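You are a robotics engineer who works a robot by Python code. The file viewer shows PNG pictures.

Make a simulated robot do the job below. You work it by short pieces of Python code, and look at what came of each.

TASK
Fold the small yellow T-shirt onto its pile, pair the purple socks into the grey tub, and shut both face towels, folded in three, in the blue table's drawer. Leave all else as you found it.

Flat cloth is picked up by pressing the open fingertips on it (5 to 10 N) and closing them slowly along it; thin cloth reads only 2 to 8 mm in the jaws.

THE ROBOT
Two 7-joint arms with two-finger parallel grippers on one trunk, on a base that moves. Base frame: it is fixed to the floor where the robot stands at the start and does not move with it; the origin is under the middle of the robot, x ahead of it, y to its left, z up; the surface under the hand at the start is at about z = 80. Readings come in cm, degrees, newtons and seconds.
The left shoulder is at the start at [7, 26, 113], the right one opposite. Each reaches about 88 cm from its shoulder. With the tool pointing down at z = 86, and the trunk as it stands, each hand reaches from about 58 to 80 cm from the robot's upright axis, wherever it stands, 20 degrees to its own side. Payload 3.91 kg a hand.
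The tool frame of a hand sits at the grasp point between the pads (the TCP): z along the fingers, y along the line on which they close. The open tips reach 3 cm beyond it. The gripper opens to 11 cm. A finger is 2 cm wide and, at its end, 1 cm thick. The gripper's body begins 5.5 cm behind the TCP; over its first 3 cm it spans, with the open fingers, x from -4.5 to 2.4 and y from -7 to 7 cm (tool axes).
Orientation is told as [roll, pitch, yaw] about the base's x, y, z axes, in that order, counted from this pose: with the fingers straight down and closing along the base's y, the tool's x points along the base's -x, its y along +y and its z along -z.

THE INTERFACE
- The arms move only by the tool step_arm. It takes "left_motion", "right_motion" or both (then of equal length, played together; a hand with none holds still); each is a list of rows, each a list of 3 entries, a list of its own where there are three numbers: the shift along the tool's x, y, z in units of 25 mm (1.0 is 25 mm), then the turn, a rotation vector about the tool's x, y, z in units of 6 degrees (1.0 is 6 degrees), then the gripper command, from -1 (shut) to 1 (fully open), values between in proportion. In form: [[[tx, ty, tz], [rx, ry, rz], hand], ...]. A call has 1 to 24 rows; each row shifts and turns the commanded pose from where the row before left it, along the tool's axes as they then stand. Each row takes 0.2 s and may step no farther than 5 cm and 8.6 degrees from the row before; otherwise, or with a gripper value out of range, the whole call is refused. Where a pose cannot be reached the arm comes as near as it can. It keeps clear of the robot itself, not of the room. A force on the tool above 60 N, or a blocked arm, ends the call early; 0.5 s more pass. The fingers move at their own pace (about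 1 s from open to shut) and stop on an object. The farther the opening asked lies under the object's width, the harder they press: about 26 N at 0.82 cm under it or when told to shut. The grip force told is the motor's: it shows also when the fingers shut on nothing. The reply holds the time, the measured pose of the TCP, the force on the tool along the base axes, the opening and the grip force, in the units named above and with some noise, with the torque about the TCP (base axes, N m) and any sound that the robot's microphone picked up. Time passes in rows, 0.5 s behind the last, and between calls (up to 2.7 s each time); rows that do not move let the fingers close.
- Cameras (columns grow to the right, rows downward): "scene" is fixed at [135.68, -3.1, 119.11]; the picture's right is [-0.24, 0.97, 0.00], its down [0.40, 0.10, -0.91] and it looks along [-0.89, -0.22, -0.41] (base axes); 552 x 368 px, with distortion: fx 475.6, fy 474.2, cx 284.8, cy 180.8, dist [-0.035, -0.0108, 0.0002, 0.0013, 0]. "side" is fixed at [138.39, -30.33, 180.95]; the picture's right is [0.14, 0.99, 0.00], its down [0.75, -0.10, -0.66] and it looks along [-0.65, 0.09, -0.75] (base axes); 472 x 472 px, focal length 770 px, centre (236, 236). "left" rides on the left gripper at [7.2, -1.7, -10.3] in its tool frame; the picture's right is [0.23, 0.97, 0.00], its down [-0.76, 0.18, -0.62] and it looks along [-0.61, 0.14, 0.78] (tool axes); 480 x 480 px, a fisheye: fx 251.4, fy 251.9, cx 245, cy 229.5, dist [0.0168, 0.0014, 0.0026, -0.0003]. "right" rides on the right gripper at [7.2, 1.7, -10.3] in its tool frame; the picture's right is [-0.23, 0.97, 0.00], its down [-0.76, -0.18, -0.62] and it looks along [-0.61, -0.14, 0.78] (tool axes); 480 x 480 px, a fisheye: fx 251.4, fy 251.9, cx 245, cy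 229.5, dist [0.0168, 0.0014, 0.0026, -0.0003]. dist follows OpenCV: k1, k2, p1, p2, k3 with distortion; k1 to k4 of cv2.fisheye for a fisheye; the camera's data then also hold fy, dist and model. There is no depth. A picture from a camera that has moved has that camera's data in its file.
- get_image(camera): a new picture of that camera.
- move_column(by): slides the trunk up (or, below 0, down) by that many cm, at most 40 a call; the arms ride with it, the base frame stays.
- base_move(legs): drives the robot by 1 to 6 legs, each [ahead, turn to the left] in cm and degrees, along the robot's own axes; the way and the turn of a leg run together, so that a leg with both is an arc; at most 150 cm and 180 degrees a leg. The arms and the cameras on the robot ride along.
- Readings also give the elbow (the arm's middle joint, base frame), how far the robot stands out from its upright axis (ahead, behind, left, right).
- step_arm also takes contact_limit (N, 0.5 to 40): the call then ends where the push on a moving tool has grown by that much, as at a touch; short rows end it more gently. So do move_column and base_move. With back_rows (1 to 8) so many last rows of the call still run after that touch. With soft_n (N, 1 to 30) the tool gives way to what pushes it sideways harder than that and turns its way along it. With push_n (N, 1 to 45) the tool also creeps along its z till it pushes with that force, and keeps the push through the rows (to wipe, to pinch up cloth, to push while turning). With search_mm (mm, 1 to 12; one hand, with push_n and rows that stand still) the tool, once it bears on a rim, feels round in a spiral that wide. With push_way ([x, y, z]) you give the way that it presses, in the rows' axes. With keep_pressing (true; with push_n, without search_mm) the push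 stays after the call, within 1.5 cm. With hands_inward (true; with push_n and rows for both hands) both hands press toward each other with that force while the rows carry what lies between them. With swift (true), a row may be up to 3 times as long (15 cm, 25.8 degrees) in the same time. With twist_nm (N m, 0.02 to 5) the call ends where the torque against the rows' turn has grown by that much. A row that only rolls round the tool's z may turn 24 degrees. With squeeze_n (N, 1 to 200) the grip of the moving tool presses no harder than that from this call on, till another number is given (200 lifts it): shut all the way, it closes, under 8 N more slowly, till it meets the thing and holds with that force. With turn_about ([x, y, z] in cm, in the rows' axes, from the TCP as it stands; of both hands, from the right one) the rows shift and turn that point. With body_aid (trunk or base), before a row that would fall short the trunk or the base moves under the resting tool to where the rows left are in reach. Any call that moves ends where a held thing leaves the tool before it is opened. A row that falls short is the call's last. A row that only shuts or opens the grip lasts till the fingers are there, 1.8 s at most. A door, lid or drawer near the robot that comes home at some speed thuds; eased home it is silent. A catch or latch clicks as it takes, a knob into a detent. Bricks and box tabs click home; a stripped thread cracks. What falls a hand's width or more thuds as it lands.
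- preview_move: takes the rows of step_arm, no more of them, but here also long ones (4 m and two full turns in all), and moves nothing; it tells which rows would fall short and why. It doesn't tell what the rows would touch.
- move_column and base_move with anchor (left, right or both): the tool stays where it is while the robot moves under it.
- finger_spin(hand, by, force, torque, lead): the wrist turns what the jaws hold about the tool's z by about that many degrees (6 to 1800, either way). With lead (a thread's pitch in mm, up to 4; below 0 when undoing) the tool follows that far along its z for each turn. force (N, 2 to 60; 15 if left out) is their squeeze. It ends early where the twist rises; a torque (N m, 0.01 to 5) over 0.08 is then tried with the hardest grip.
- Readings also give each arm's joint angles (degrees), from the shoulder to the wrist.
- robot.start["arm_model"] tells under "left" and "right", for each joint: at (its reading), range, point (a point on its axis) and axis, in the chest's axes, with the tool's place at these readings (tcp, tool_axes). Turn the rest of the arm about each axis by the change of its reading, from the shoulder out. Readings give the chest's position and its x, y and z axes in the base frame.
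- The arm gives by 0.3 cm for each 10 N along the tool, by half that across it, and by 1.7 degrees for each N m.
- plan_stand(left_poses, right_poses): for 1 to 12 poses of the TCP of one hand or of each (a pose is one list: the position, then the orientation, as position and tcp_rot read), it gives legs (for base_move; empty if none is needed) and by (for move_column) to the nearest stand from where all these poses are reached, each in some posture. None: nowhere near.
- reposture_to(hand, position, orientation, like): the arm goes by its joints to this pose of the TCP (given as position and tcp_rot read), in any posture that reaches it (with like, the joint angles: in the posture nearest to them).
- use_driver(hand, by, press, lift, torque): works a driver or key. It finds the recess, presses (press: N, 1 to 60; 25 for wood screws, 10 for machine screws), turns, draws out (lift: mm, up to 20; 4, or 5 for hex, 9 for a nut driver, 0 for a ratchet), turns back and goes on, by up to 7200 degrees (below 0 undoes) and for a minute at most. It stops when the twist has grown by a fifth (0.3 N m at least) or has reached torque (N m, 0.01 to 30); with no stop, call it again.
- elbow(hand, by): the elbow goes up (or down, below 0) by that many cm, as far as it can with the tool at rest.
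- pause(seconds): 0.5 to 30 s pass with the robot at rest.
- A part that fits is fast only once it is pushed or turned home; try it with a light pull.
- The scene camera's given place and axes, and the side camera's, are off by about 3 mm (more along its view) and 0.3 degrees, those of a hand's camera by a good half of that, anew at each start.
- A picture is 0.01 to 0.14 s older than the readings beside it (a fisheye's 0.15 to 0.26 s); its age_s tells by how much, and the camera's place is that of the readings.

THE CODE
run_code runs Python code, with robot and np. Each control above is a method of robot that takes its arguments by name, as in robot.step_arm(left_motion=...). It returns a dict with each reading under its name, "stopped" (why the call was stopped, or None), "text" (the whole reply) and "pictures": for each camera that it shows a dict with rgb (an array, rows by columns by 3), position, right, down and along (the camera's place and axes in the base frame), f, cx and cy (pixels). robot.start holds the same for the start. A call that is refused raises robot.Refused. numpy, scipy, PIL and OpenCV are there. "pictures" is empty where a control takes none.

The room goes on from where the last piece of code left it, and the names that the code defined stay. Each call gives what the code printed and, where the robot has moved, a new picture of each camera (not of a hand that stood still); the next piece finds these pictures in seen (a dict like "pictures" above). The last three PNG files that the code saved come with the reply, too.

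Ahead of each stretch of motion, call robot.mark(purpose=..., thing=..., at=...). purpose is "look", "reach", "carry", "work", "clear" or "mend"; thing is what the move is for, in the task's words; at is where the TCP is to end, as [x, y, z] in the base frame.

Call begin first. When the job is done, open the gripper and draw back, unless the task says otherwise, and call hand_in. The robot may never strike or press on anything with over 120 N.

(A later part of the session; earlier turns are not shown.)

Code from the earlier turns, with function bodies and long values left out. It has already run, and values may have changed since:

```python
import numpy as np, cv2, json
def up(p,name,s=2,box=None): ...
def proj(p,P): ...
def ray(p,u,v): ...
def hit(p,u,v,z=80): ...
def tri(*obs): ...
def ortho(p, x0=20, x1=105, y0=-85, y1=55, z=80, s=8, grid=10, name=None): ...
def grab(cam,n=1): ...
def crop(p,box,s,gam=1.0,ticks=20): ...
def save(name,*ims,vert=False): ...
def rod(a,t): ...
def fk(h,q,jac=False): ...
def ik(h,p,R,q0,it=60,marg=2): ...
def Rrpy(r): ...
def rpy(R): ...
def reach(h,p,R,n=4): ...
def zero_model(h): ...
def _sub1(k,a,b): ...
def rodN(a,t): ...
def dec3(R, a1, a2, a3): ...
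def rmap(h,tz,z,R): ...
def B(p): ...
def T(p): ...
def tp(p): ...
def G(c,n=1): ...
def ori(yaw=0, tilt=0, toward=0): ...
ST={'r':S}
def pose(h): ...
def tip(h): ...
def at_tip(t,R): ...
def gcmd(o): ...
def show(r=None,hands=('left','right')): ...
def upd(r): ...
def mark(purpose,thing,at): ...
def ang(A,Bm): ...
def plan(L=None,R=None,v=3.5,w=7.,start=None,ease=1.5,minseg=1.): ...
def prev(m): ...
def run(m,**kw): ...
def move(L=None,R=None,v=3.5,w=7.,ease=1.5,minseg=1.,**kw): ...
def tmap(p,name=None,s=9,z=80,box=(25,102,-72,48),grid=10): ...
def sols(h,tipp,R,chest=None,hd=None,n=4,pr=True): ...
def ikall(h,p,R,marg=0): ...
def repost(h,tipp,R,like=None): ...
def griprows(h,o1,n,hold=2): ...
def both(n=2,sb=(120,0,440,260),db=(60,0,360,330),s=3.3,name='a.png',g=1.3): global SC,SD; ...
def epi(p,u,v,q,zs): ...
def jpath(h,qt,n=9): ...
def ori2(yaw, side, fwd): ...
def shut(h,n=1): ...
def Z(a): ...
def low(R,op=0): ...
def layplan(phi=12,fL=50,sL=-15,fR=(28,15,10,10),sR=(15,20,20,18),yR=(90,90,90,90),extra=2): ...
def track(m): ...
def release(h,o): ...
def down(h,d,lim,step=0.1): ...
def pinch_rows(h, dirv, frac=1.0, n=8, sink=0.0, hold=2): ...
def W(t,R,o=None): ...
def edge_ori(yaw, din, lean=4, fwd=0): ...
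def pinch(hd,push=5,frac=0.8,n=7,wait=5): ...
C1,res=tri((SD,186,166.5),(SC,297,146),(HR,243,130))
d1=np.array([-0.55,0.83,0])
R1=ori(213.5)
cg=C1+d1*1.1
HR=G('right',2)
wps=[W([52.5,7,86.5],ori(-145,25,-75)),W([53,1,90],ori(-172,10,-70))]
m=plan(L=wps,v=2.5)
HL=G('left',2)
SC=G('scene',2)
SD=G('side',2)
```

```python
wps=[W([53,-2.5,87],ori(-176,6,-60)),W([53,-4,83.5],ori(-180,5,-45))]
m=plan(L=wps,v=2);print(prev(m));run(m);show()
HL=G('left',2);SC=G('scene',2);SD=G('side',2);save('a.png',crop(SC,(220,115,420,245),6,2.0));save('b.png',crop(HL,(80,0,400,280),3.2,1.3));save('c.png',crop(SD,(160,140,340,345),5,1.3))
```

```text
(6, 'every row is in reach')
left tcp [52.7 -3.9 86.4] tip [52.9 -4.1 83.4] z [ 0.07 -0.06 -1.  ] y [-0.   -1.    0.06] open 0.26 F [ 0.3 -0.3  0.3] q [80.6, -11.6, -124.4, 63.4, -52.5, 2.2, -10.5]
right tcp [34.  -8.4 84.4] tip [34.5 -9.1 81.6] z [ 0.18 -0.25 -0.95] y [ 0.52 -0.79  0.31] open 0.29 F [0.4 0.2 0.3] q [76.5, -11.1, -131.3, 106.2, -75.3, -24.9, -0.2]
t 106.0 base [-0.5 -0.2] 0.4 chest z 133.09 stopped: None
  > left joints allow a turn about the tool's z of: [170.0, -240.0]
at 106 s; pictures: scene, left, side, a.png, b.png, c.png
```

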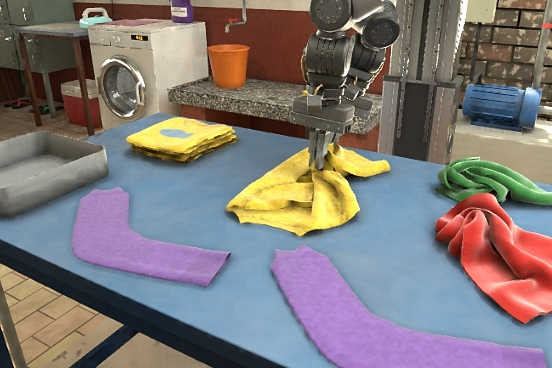

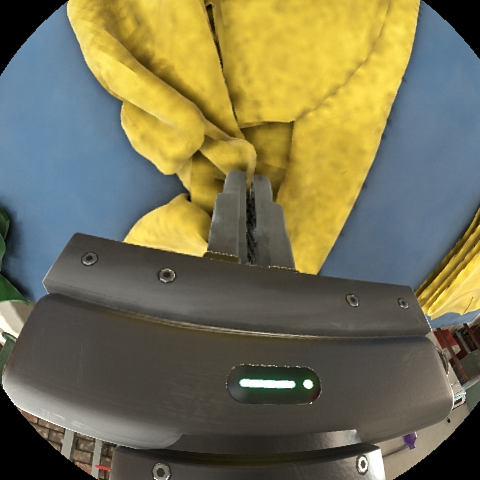

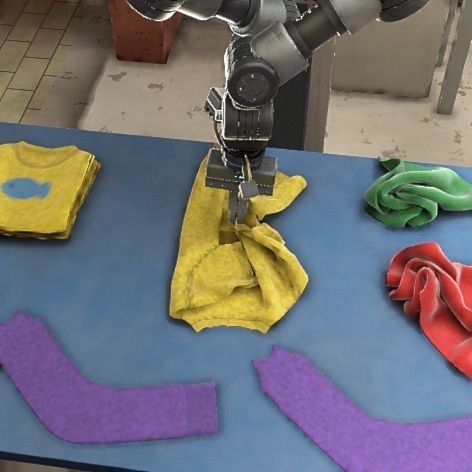

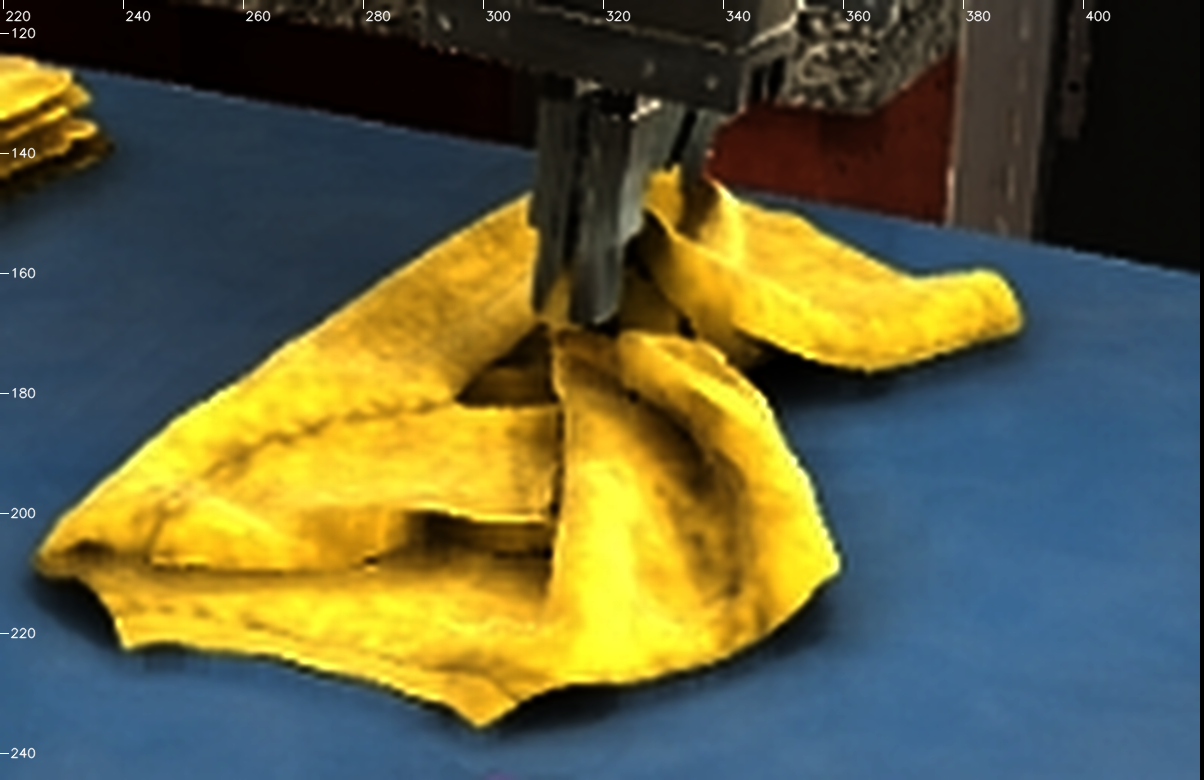

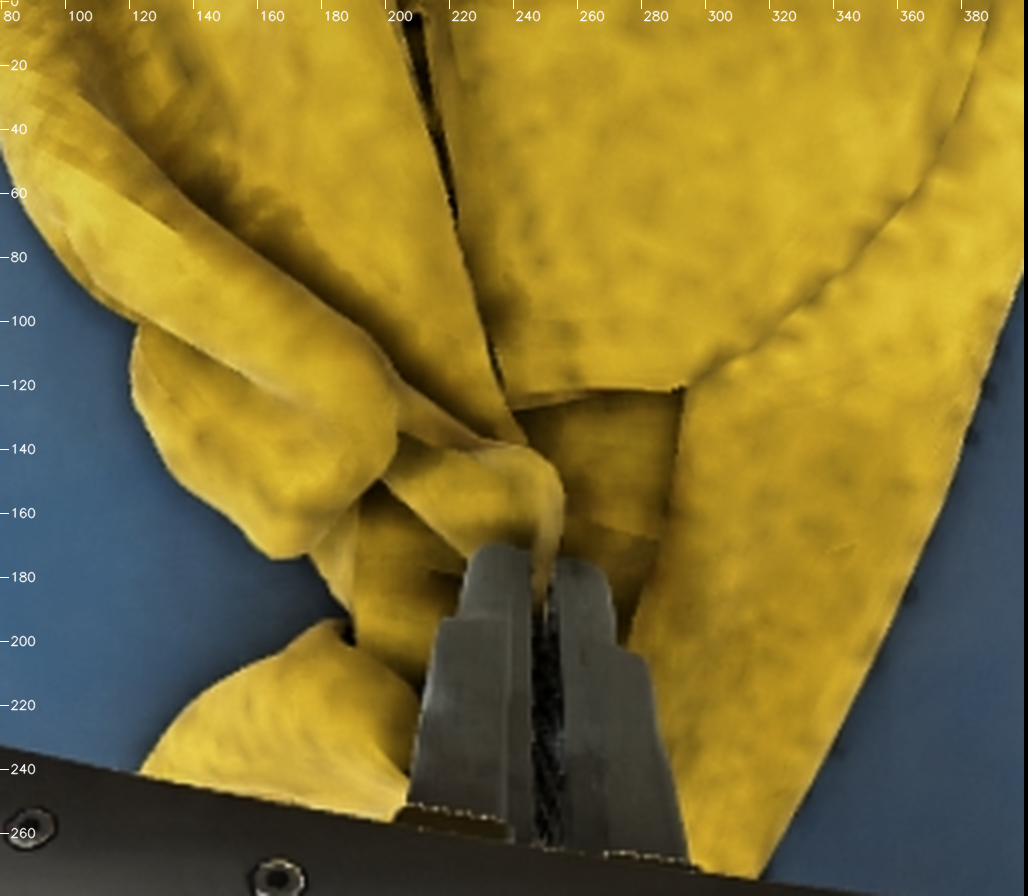

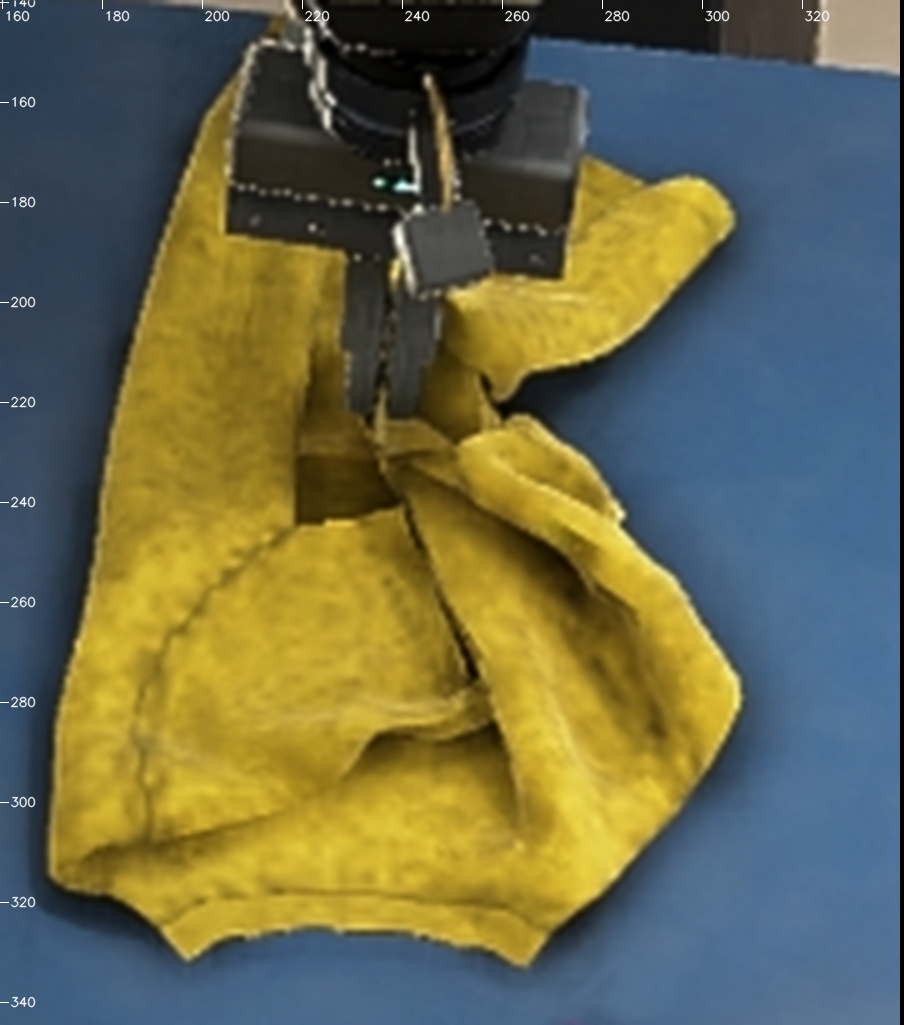

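```python
print(tri((HL,165,172),(SD,262,223)),tri((HL,121,115),(SD,284,243)),tri((HL,202,135),(SD,251,231)),tri((HL,77,45),(SD,307,278),(SC,359,208)))
mark('mend','small yellow T-shirt',[56,4,89])
run({'left_motion':griprows('left',2.6,1,0),'right_motion':griprows('right',2.6,1,0)})
pl,Rl=pose('left');pr,Rr=pose('right')
Ranc=ori(180,22,70)
Lw=[(pl+[0,0.5,5],None,2.6),W([54.5,3,89],ori(-195),4.0),W([55.5,5,88],ori(-205),4.0)]
Rw=[(pr-Rr[:,2]*5,None,2.6),W([43,-14,89],ori(195,8,50),2.6),W([57,-12,84],Ranc,0)]
m=plan(Lw,Rw,v=3);pv=prev(m);print(pv)
if 'every' in pv[1]:run(m);show()
HL=G('left',2);SC=G('scene',2);SD=G('side',2);save('a.png',crop(SC,(220,115,420,245),6,2.0));save('b.png',crop(HL,(100,20,380,280),4,1.3))
```

```text
(array([53.3 ,  0.48, 83.38]), array([0.27, 0.27])) (array([55.79,  4.34, 81.4 ]), array([0., 0.])) (array([55.75, -1.23, 83.64]), array([0.13, 0.13])) (array([60.75,  8.59, 80.07]), array([0.47, 0.82, 0.57]))
(13, 'every row is in reach')
left tcp [55.5  5.  91.1] tip [55.5  5.  88.1] z [ 0.  0. -1.] y [-0.42 -0.91  0.  ] open 3.95 F [ 0.1 -0.5  0.3] q [89.8, -3.4, -129.1, 71.2, -52.4, 11.6, -36.7]
right tcp [ 56.6 -13.1  86.7] tip [ 57.  -12.   83.9] z [ 0.12  0.35 -0.93] y [ 0.02 -0.94 -0.35] open 0.0 F [-0.4 -0.2 -0.4] q [78.4, 23.2, -117.2, 81.3, -35.9, -1.3, -32.5]
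t 109.8 base [-0.5 -0.2] 0.4 chest z 133.03 stopped: None
  > left joints allow a turn about the tool's z of: [140.0, -230.0]
  > right joints allow a turn about the tool's z of: [230.0, -150.0]
at 110 s; pictures: scene, right, left, side, a.png, b.png
```

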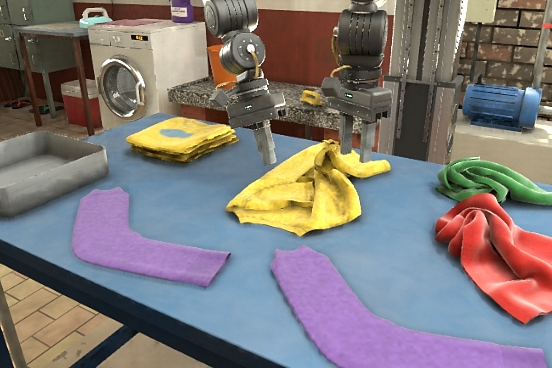

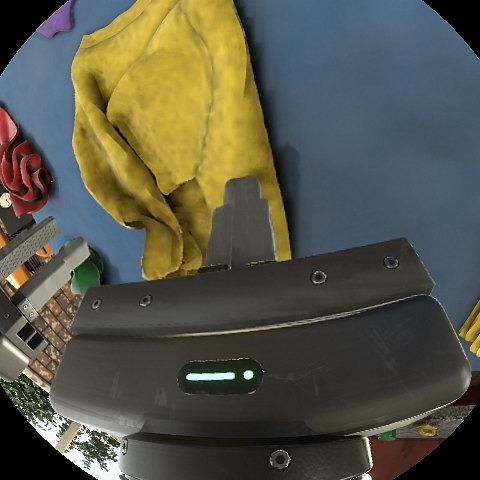

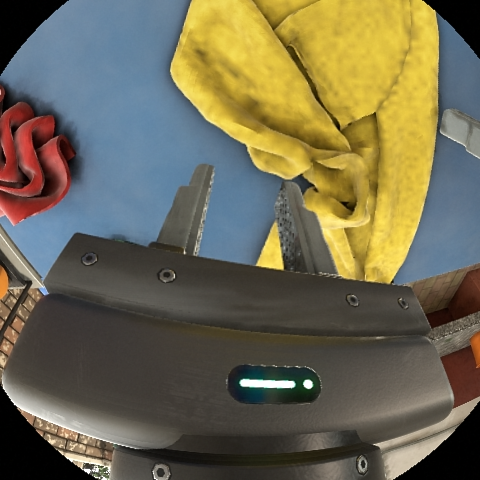

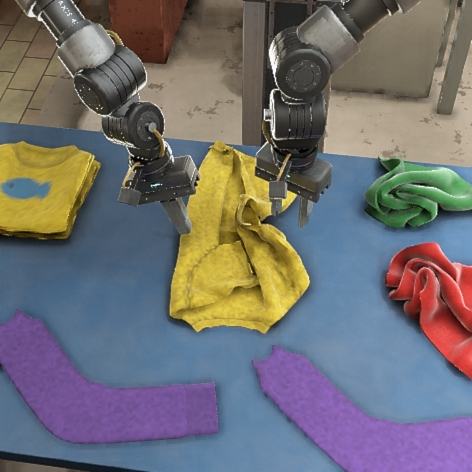

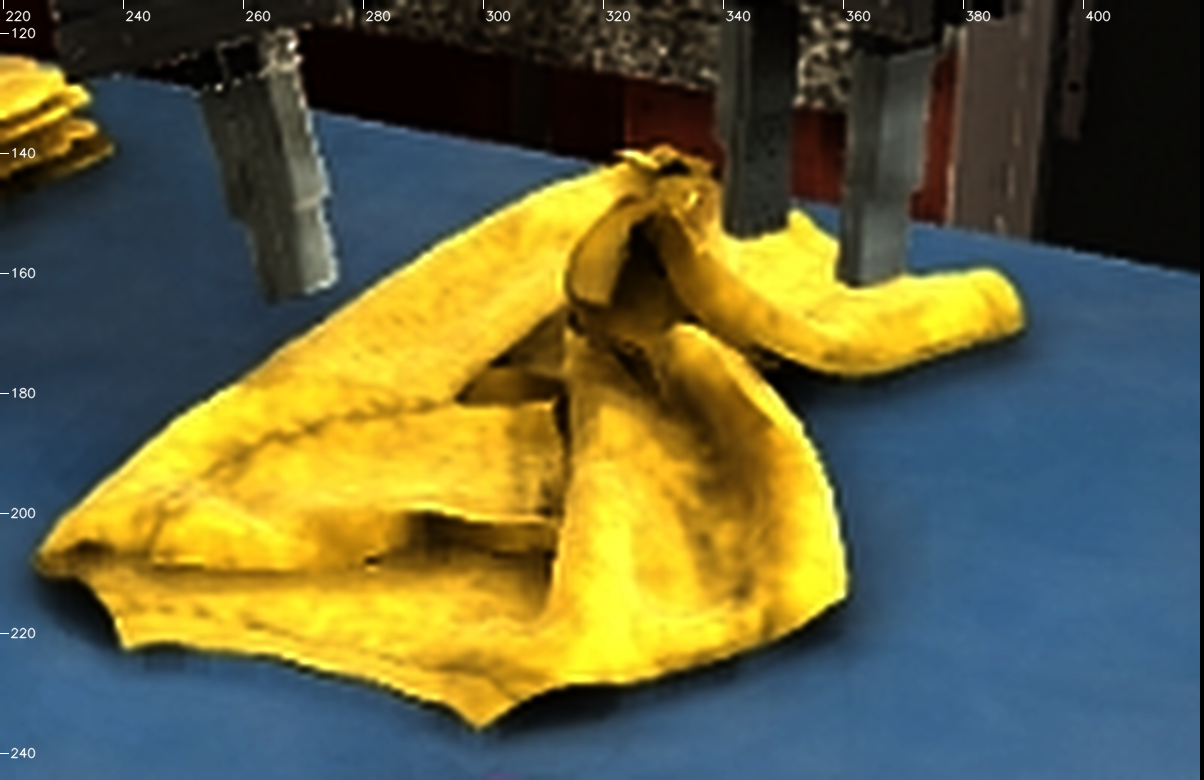

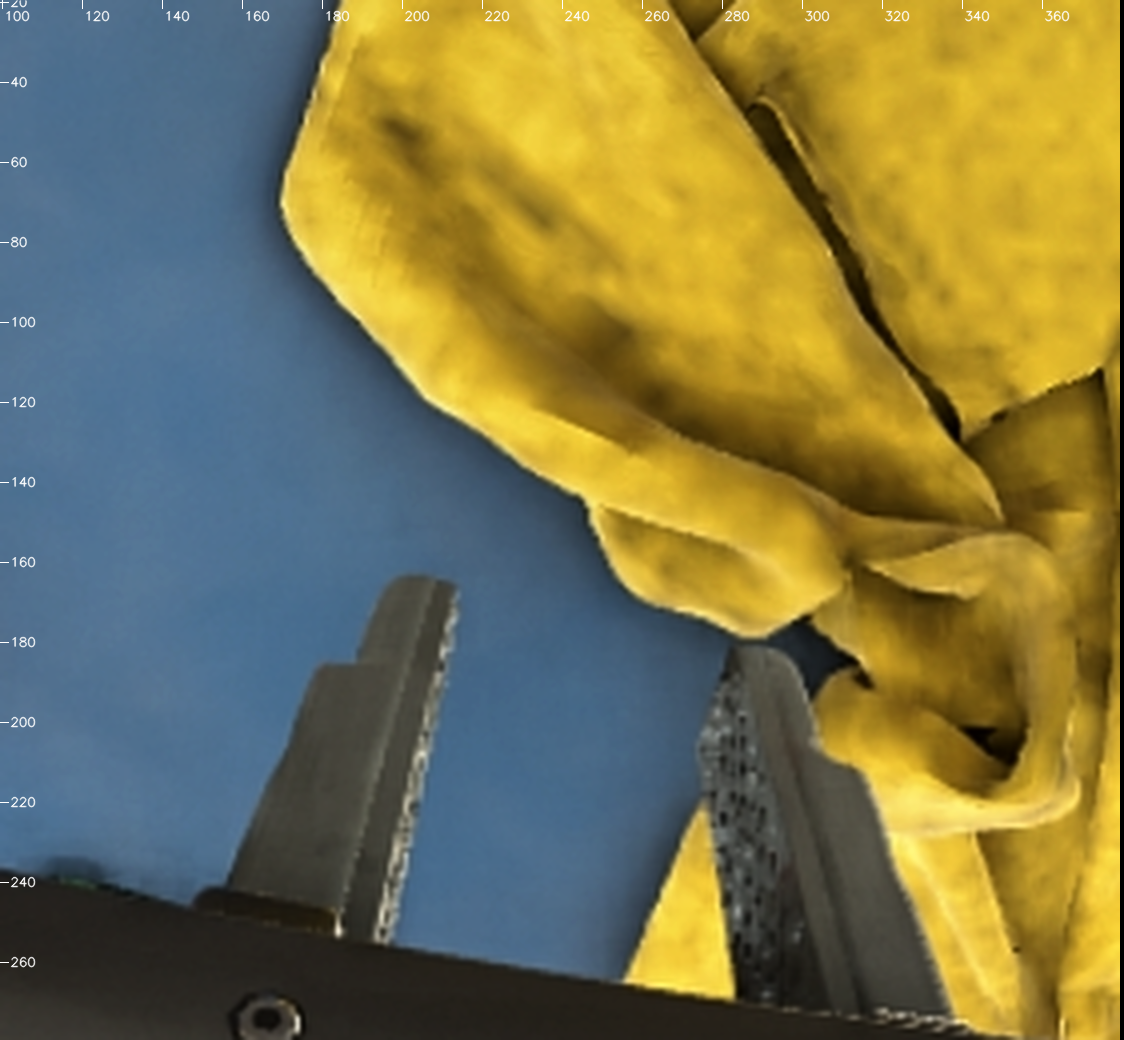

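```python
HR=G('right',2);SD=G('side',3)
save('a.png',crop(SD,(230,185,320,290),8,1.4,ticks=10),crop(HR,(60,120,220,290),4.5,1.2))
for uv in[(247,145),(257,168),(288,178),(310,163),(275,158)]:print(uv,epi(HL,*uv,SD,[80.5,81.5,82.5,83.5]))
```

```text
(247, 145) [(80.5, [55.6, 4.7, 80.5], [286.0, 246.0]), (81.5, [55.9, 4.7, 81.5], [286.0, 243.0]), (82.5, [56.3, 4.6, 82.5], [286.0, 241.0]), (83.5, [56.6, 4.5, 83.5], [285.0, 239.0])]
(257, 168) [(80.5, [53.2, 4.3, 80.5], [285.0, 235.0]), (81.5, [53.7, 4.2, 81.5], [285.0, 233.0]), (82.5, [54.2, 4.2, 82.5], [284.0, 232.0]), (83.5, [54.6, 4.1, 83.5], [284.0, 230.0])]
(288, 178) [(80.5, [51.7, 1.6, 80.5], [271.0, 227.0]), (81.5, [52.2, 1.7, 81.5], [271.0, 226.0]), (82.5, [52.8, 1.8, 82.5], [271.0, 224.0]), (83.5, [53.3, 1.9, 83.5], [272.0, 223.0])]
(310, 163) [(80.5, [52.9, -0.6, 80.5], [257.0, 231.0]), (81.5, [53.3, -0.4, 81.5], [258.0, 229.0]), (82.5, [53.8, -0.2, 82.5], [259.0, 228.0]), (83.5, [54.3, 0.0, 83.5], [260.0, 226.0])]
(275, 158) [(80.5, [53.9, 2.5, 80.5], [274.0, 237.0]), (81.5, [54.3, 2.6, 81.5], [275.0, 235.0]), (82.5, [54.8, 2.6, 82.5], [275.0, 233.0]), (83.5, [55.2, 2.7, 83.5], [275.0, 231.0])]
at 110 s; pictures: a.png
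```

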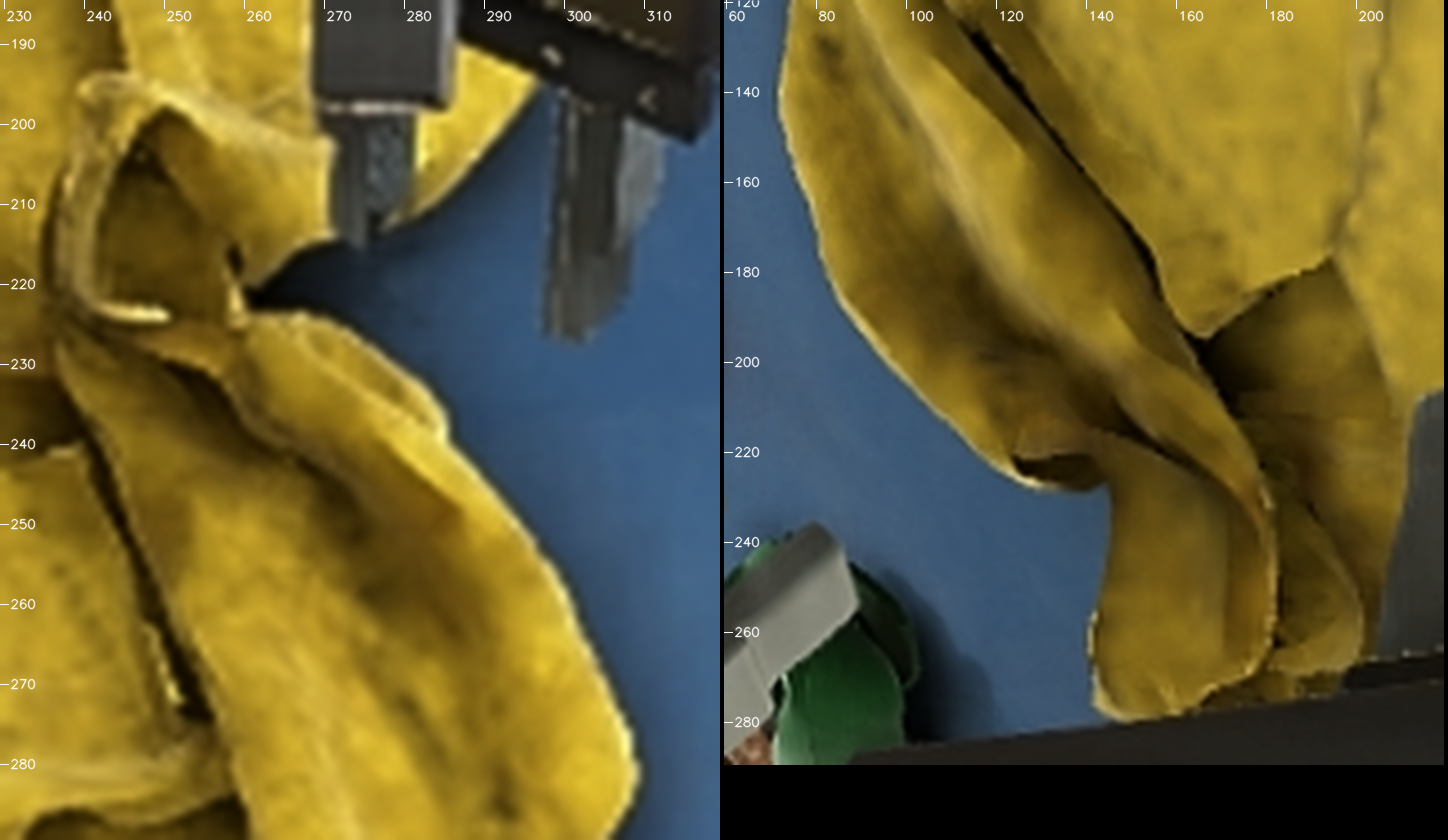

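```python
dB=np.array([0.87,-0.5,0]);RBp=edge_ori(-120,dB,9)
cg=np.array([53.7,3.7,80.65])
mark('reach','small yellow T-shirt',at_tip(cg,RBp))
Lw=[W(cg+[-.5,.3,4.5],RBp,3.2),W(cg,RBp,3.2)]
Rw=[W([57,-11,82.5],Ranc),W([57,-11,80.85],Ranc)]
m=plan(Lw,Rw,v=1.8,w=8);print(prev(m));run(m);show()
HL=G('left',2);SC=G('scene',2);save('b.png',crop(HL,(140,70,360,280),3.5,1.3),crop(SC,(310,140,380,200),9,2.0))
```

```text
(15, 'every row is in reach')
left tcp [53.2  4.  83.6] tip [53.6  3.7 80.6] z [ 0.14 -0.07 -0.99] y [ 0.86 -0.49  0.16] open 3.35 F [ 0.3 -0.4  0.7] q [72.4, 3.7, -110.7, 71.7, -56.9, -15.8, 37.2]
right tcp [ 56.7 -12.   83.7] tip [ 57.1 -10.9  80.9] z [ 0.13  0.35 -0.93] y [ 0.02 -0.94 -0.35] open 0.0 F [-0.4 -0.4  0.8] q [74.6, 20.8, -117.3, 76.5, -33.4, -1.7, -34.1]
t 113.1 base [-0.5 -0.2] 0.4 chest z 133.03 stopped: None
  > left joints allow a turn about the tool's z of: [230.0, -230.0]
  > right joints allow a turn about the tool's z of: [300.0, -150.0]
at 113 s; pictures: scene, right, left, side, b.png
```

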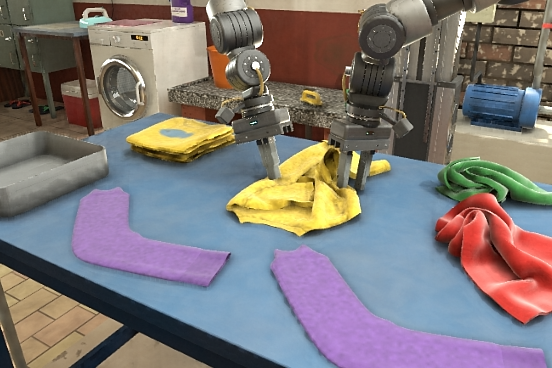

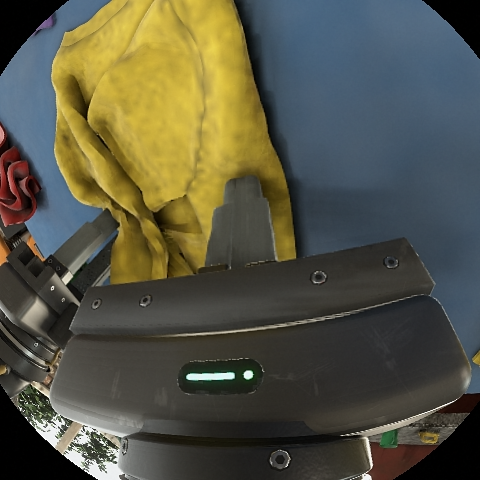

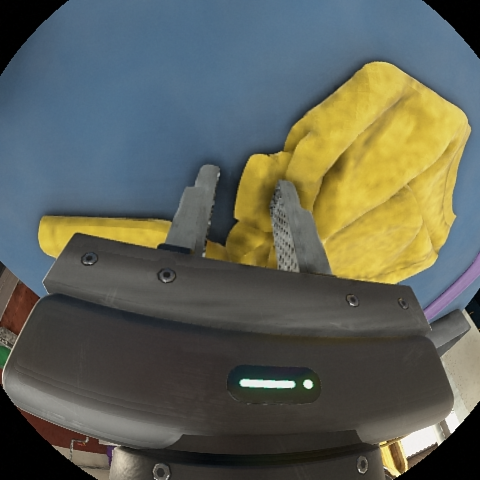

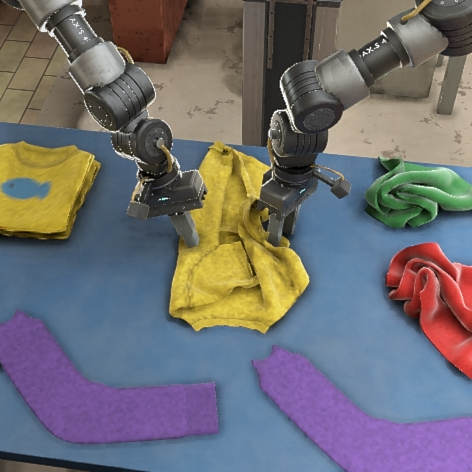

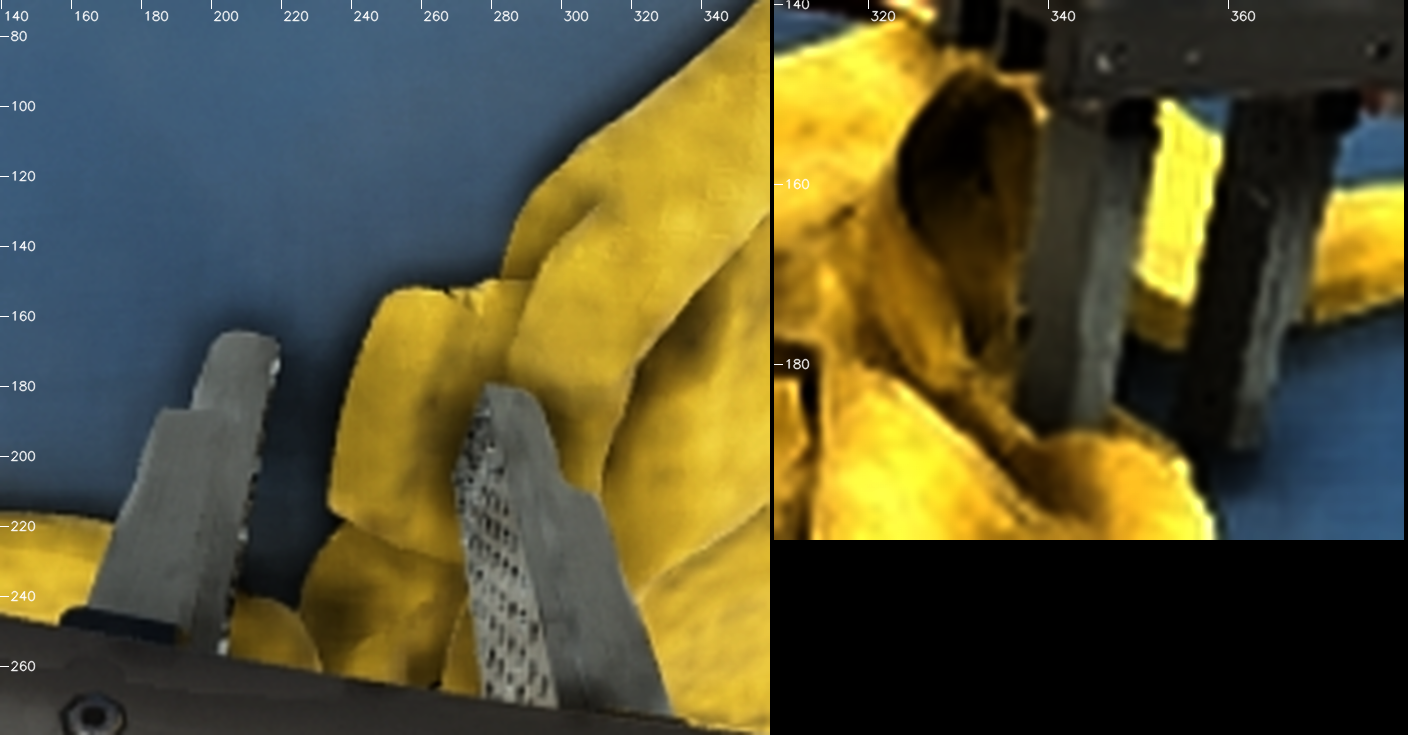

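```python
rows=pinch_rows('left',dB,0.3,n=5,sink=0.1)
v_=(pose('right')[1].T@np.array([0,0,-0.1])/2.5).tolist()
run({'left_motion':rows,'right_motion':[[v_,[0,0,0],-1.]]+[[[0,0,0],[0,0,0],-1.]]*(len(rows)-1)});show()
if ST['r']['left_opening']>0.15:
    mark('mend','small yellow T-shirt',[57,13,85])
    m=plan(L=[W([54,5.5,83],RBp),W([55.5,10,83.5],ori(-130,5,-45)),W([57,13,82.5],ori(-135,5,-45))],v=1.8);print(prev(m));run(m);show()
HL=G('left',2);SC=G('scene',2);SD=G('side',2);save('a.png',crop(SC,(220,115,420,245),6,2.0));save('b.png',crop(HL,(140,20,440,290),3.5,1.3));save('c.png',tmap(SD,s=14,box=(25,85,-38,28),grid=5))
```

```text
left tcp [53.6  3.7 83.5] tip [54.1  3.4 80.6] z [ 0.14 -0.07 -0.99] y [ 0.86 -0.49  0.16] open 0.26 F [ 0.1 -0.3  0.5] q [72.3, 3.1, -110.6, 70.2, -56.7, -15.3, 36.6]
right tcp [ 56.6 -12.   83.6] tip [ 57.  -11.   80.9] z [ 0.13  0.35 -0.93] y [ 0.02 -0.94 -0.35] open 0.0 F [-0.1  0.4  2.9] q [74.5, 20.9, -117.3, 76.5, -33.3, -1.7, -34.2]
t 120.5 base [-0.5 -0.2] 0.4 chest z 133.03 stopped: None
  > left joints allow a turn about the tool's z of: [230.0, -240.0]
  > right joints allow a turn about the tool's z of: [300.0, -150.0]
(8, 'every row is in reach')
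left tcp [56.9 13.2 85.4] tip [57.1 13.  82.5] z [ 0.06 -0.06 -1.  ] y [ 0.7  -0.71  0.09] open 0.26 F [ 0.2 -0.4  0.1] q [77.7, 12.0, -115.2, 70.1, -55.1, -3.5, 14.5]
right tcp [ 56.6 -12.   83.6] tip [ 57.  -11.   80.9] z [ 0.13  0.35 -0.93] y [ 0.02 -0.94 -0.35] open 0.0 F [0.2 0.4 2.7] q [74.4, 20.8, -117.3, 76.3, -33.2, -1.7, -34.3]
t 122.5 base [-0.5 -0.2] 0.4 chest z 133.13 stopped: None
  > left joints allow a turn about the tool's z of: [200.0, -180.0]
at 123 s; pictures: scene, left, side, a.png, b.png, c.png
```

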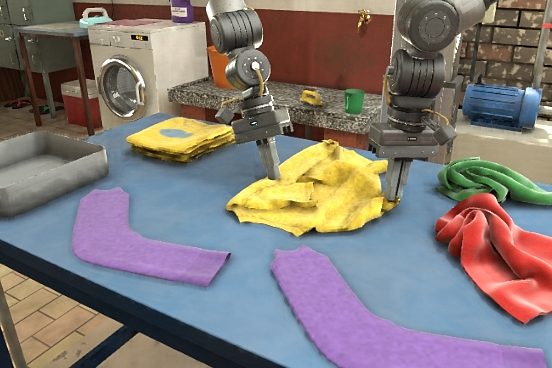

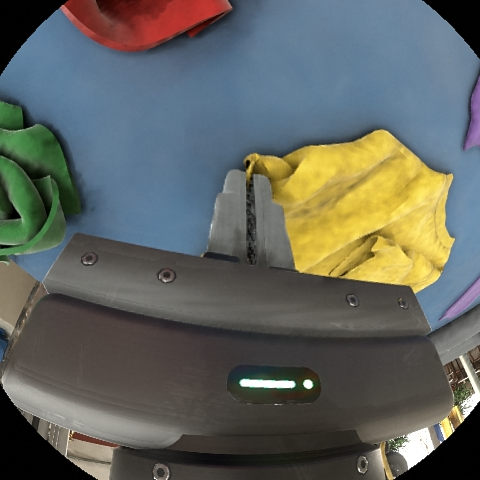

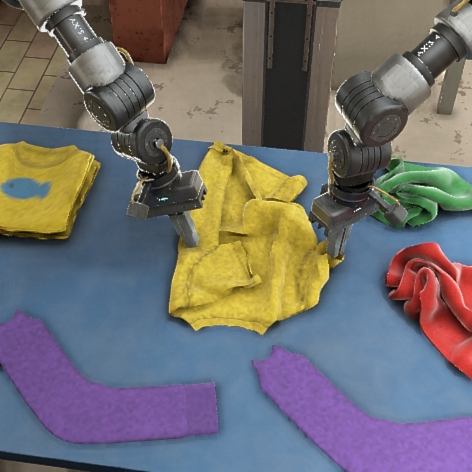

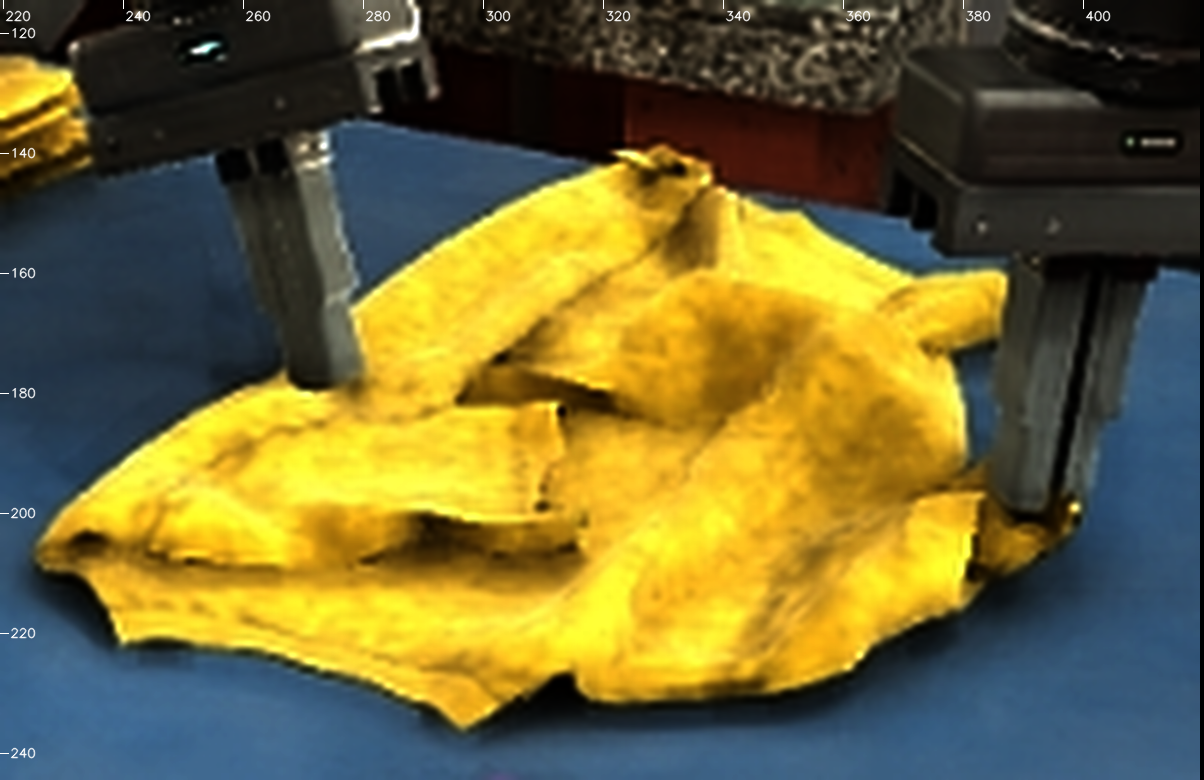

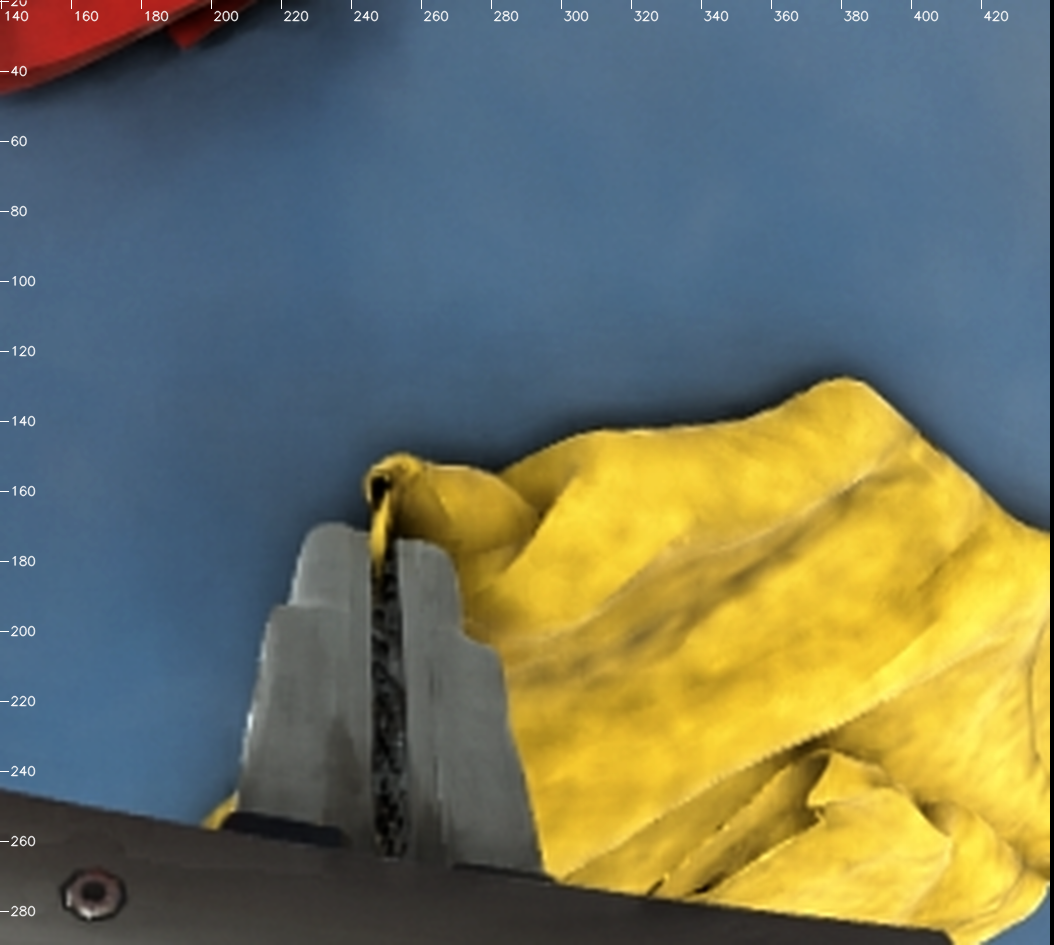

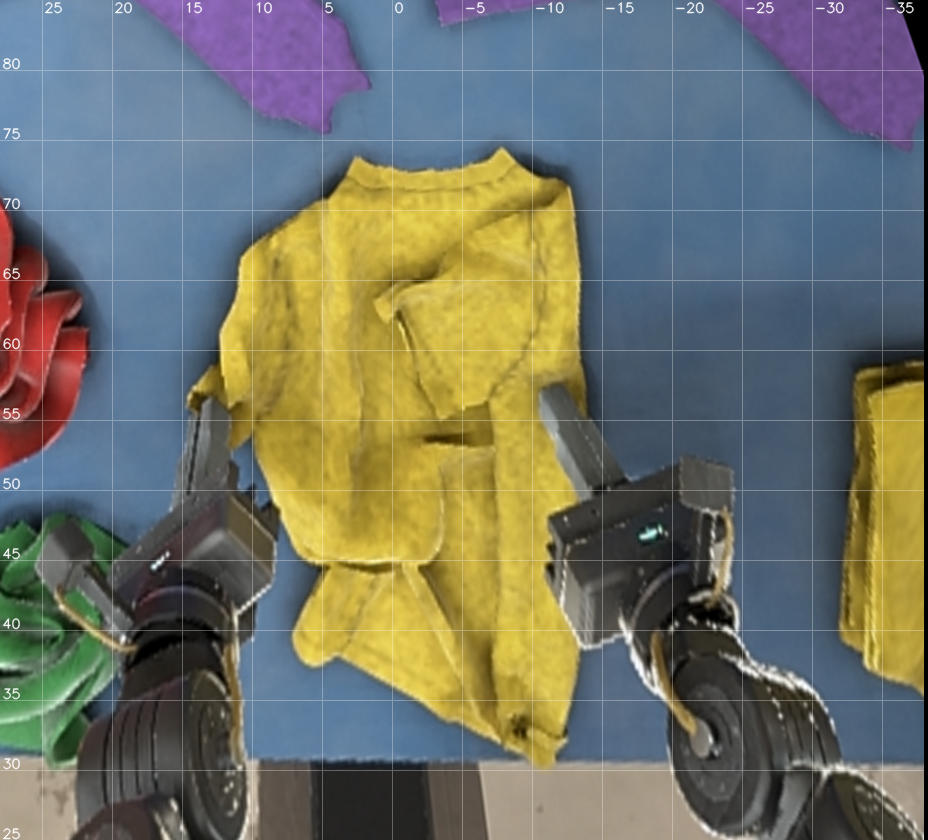

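```python
m=plan(L=[W([55,15,86],ori(-140,5,-45)),W([56,16.5,85],ori(-150,5,-45))],v=1.5);print(prev(m));run(m);show()
HL=G('left',2);SC=G('scene',2);SD=G('side',2);save('a.png',crop(SC,(240,115,440,245),6,2.0));save('b.png',crop(HL,(140,20,440,290),3.5,1.3));save('c.png',tmap(SD,s=14,box=(25,85,-38,28),grid=5))
```

```text
(6, 'every row is in reach')
left tcp [55.8 16.6 88. ] tip [56.  16.4 85. ] z [ 0.06 -0.06 -1.  ] y [ 0.5  -0.86  0.08] open 0.26 F [ 0.2 -1.1 -0.2] q [82.7, 17.6, -118.6, 80.0, -53.8, -3.3, 3.6]
right tcp [ 56.6 -12.   83.6] tip [ 57.  -11.   80.9] z [ 0.13  0.35 -0.93] y [ 0.02 -0.93 -0.36] open 0.0 F [0.1 0.9 2.6] q [74.6, 20.9, -117.3, 76.6, -33.4, -1.7, -34.2]
t 124.4 base [-0.5 -0.2] 0.4 chest z 132.98 stopped: None
  > left joints allow a turn about the tool's z of: [190.0, -190.0]
at 124 s; pictures: scene, left, side, a.png, b.png, c.png
```

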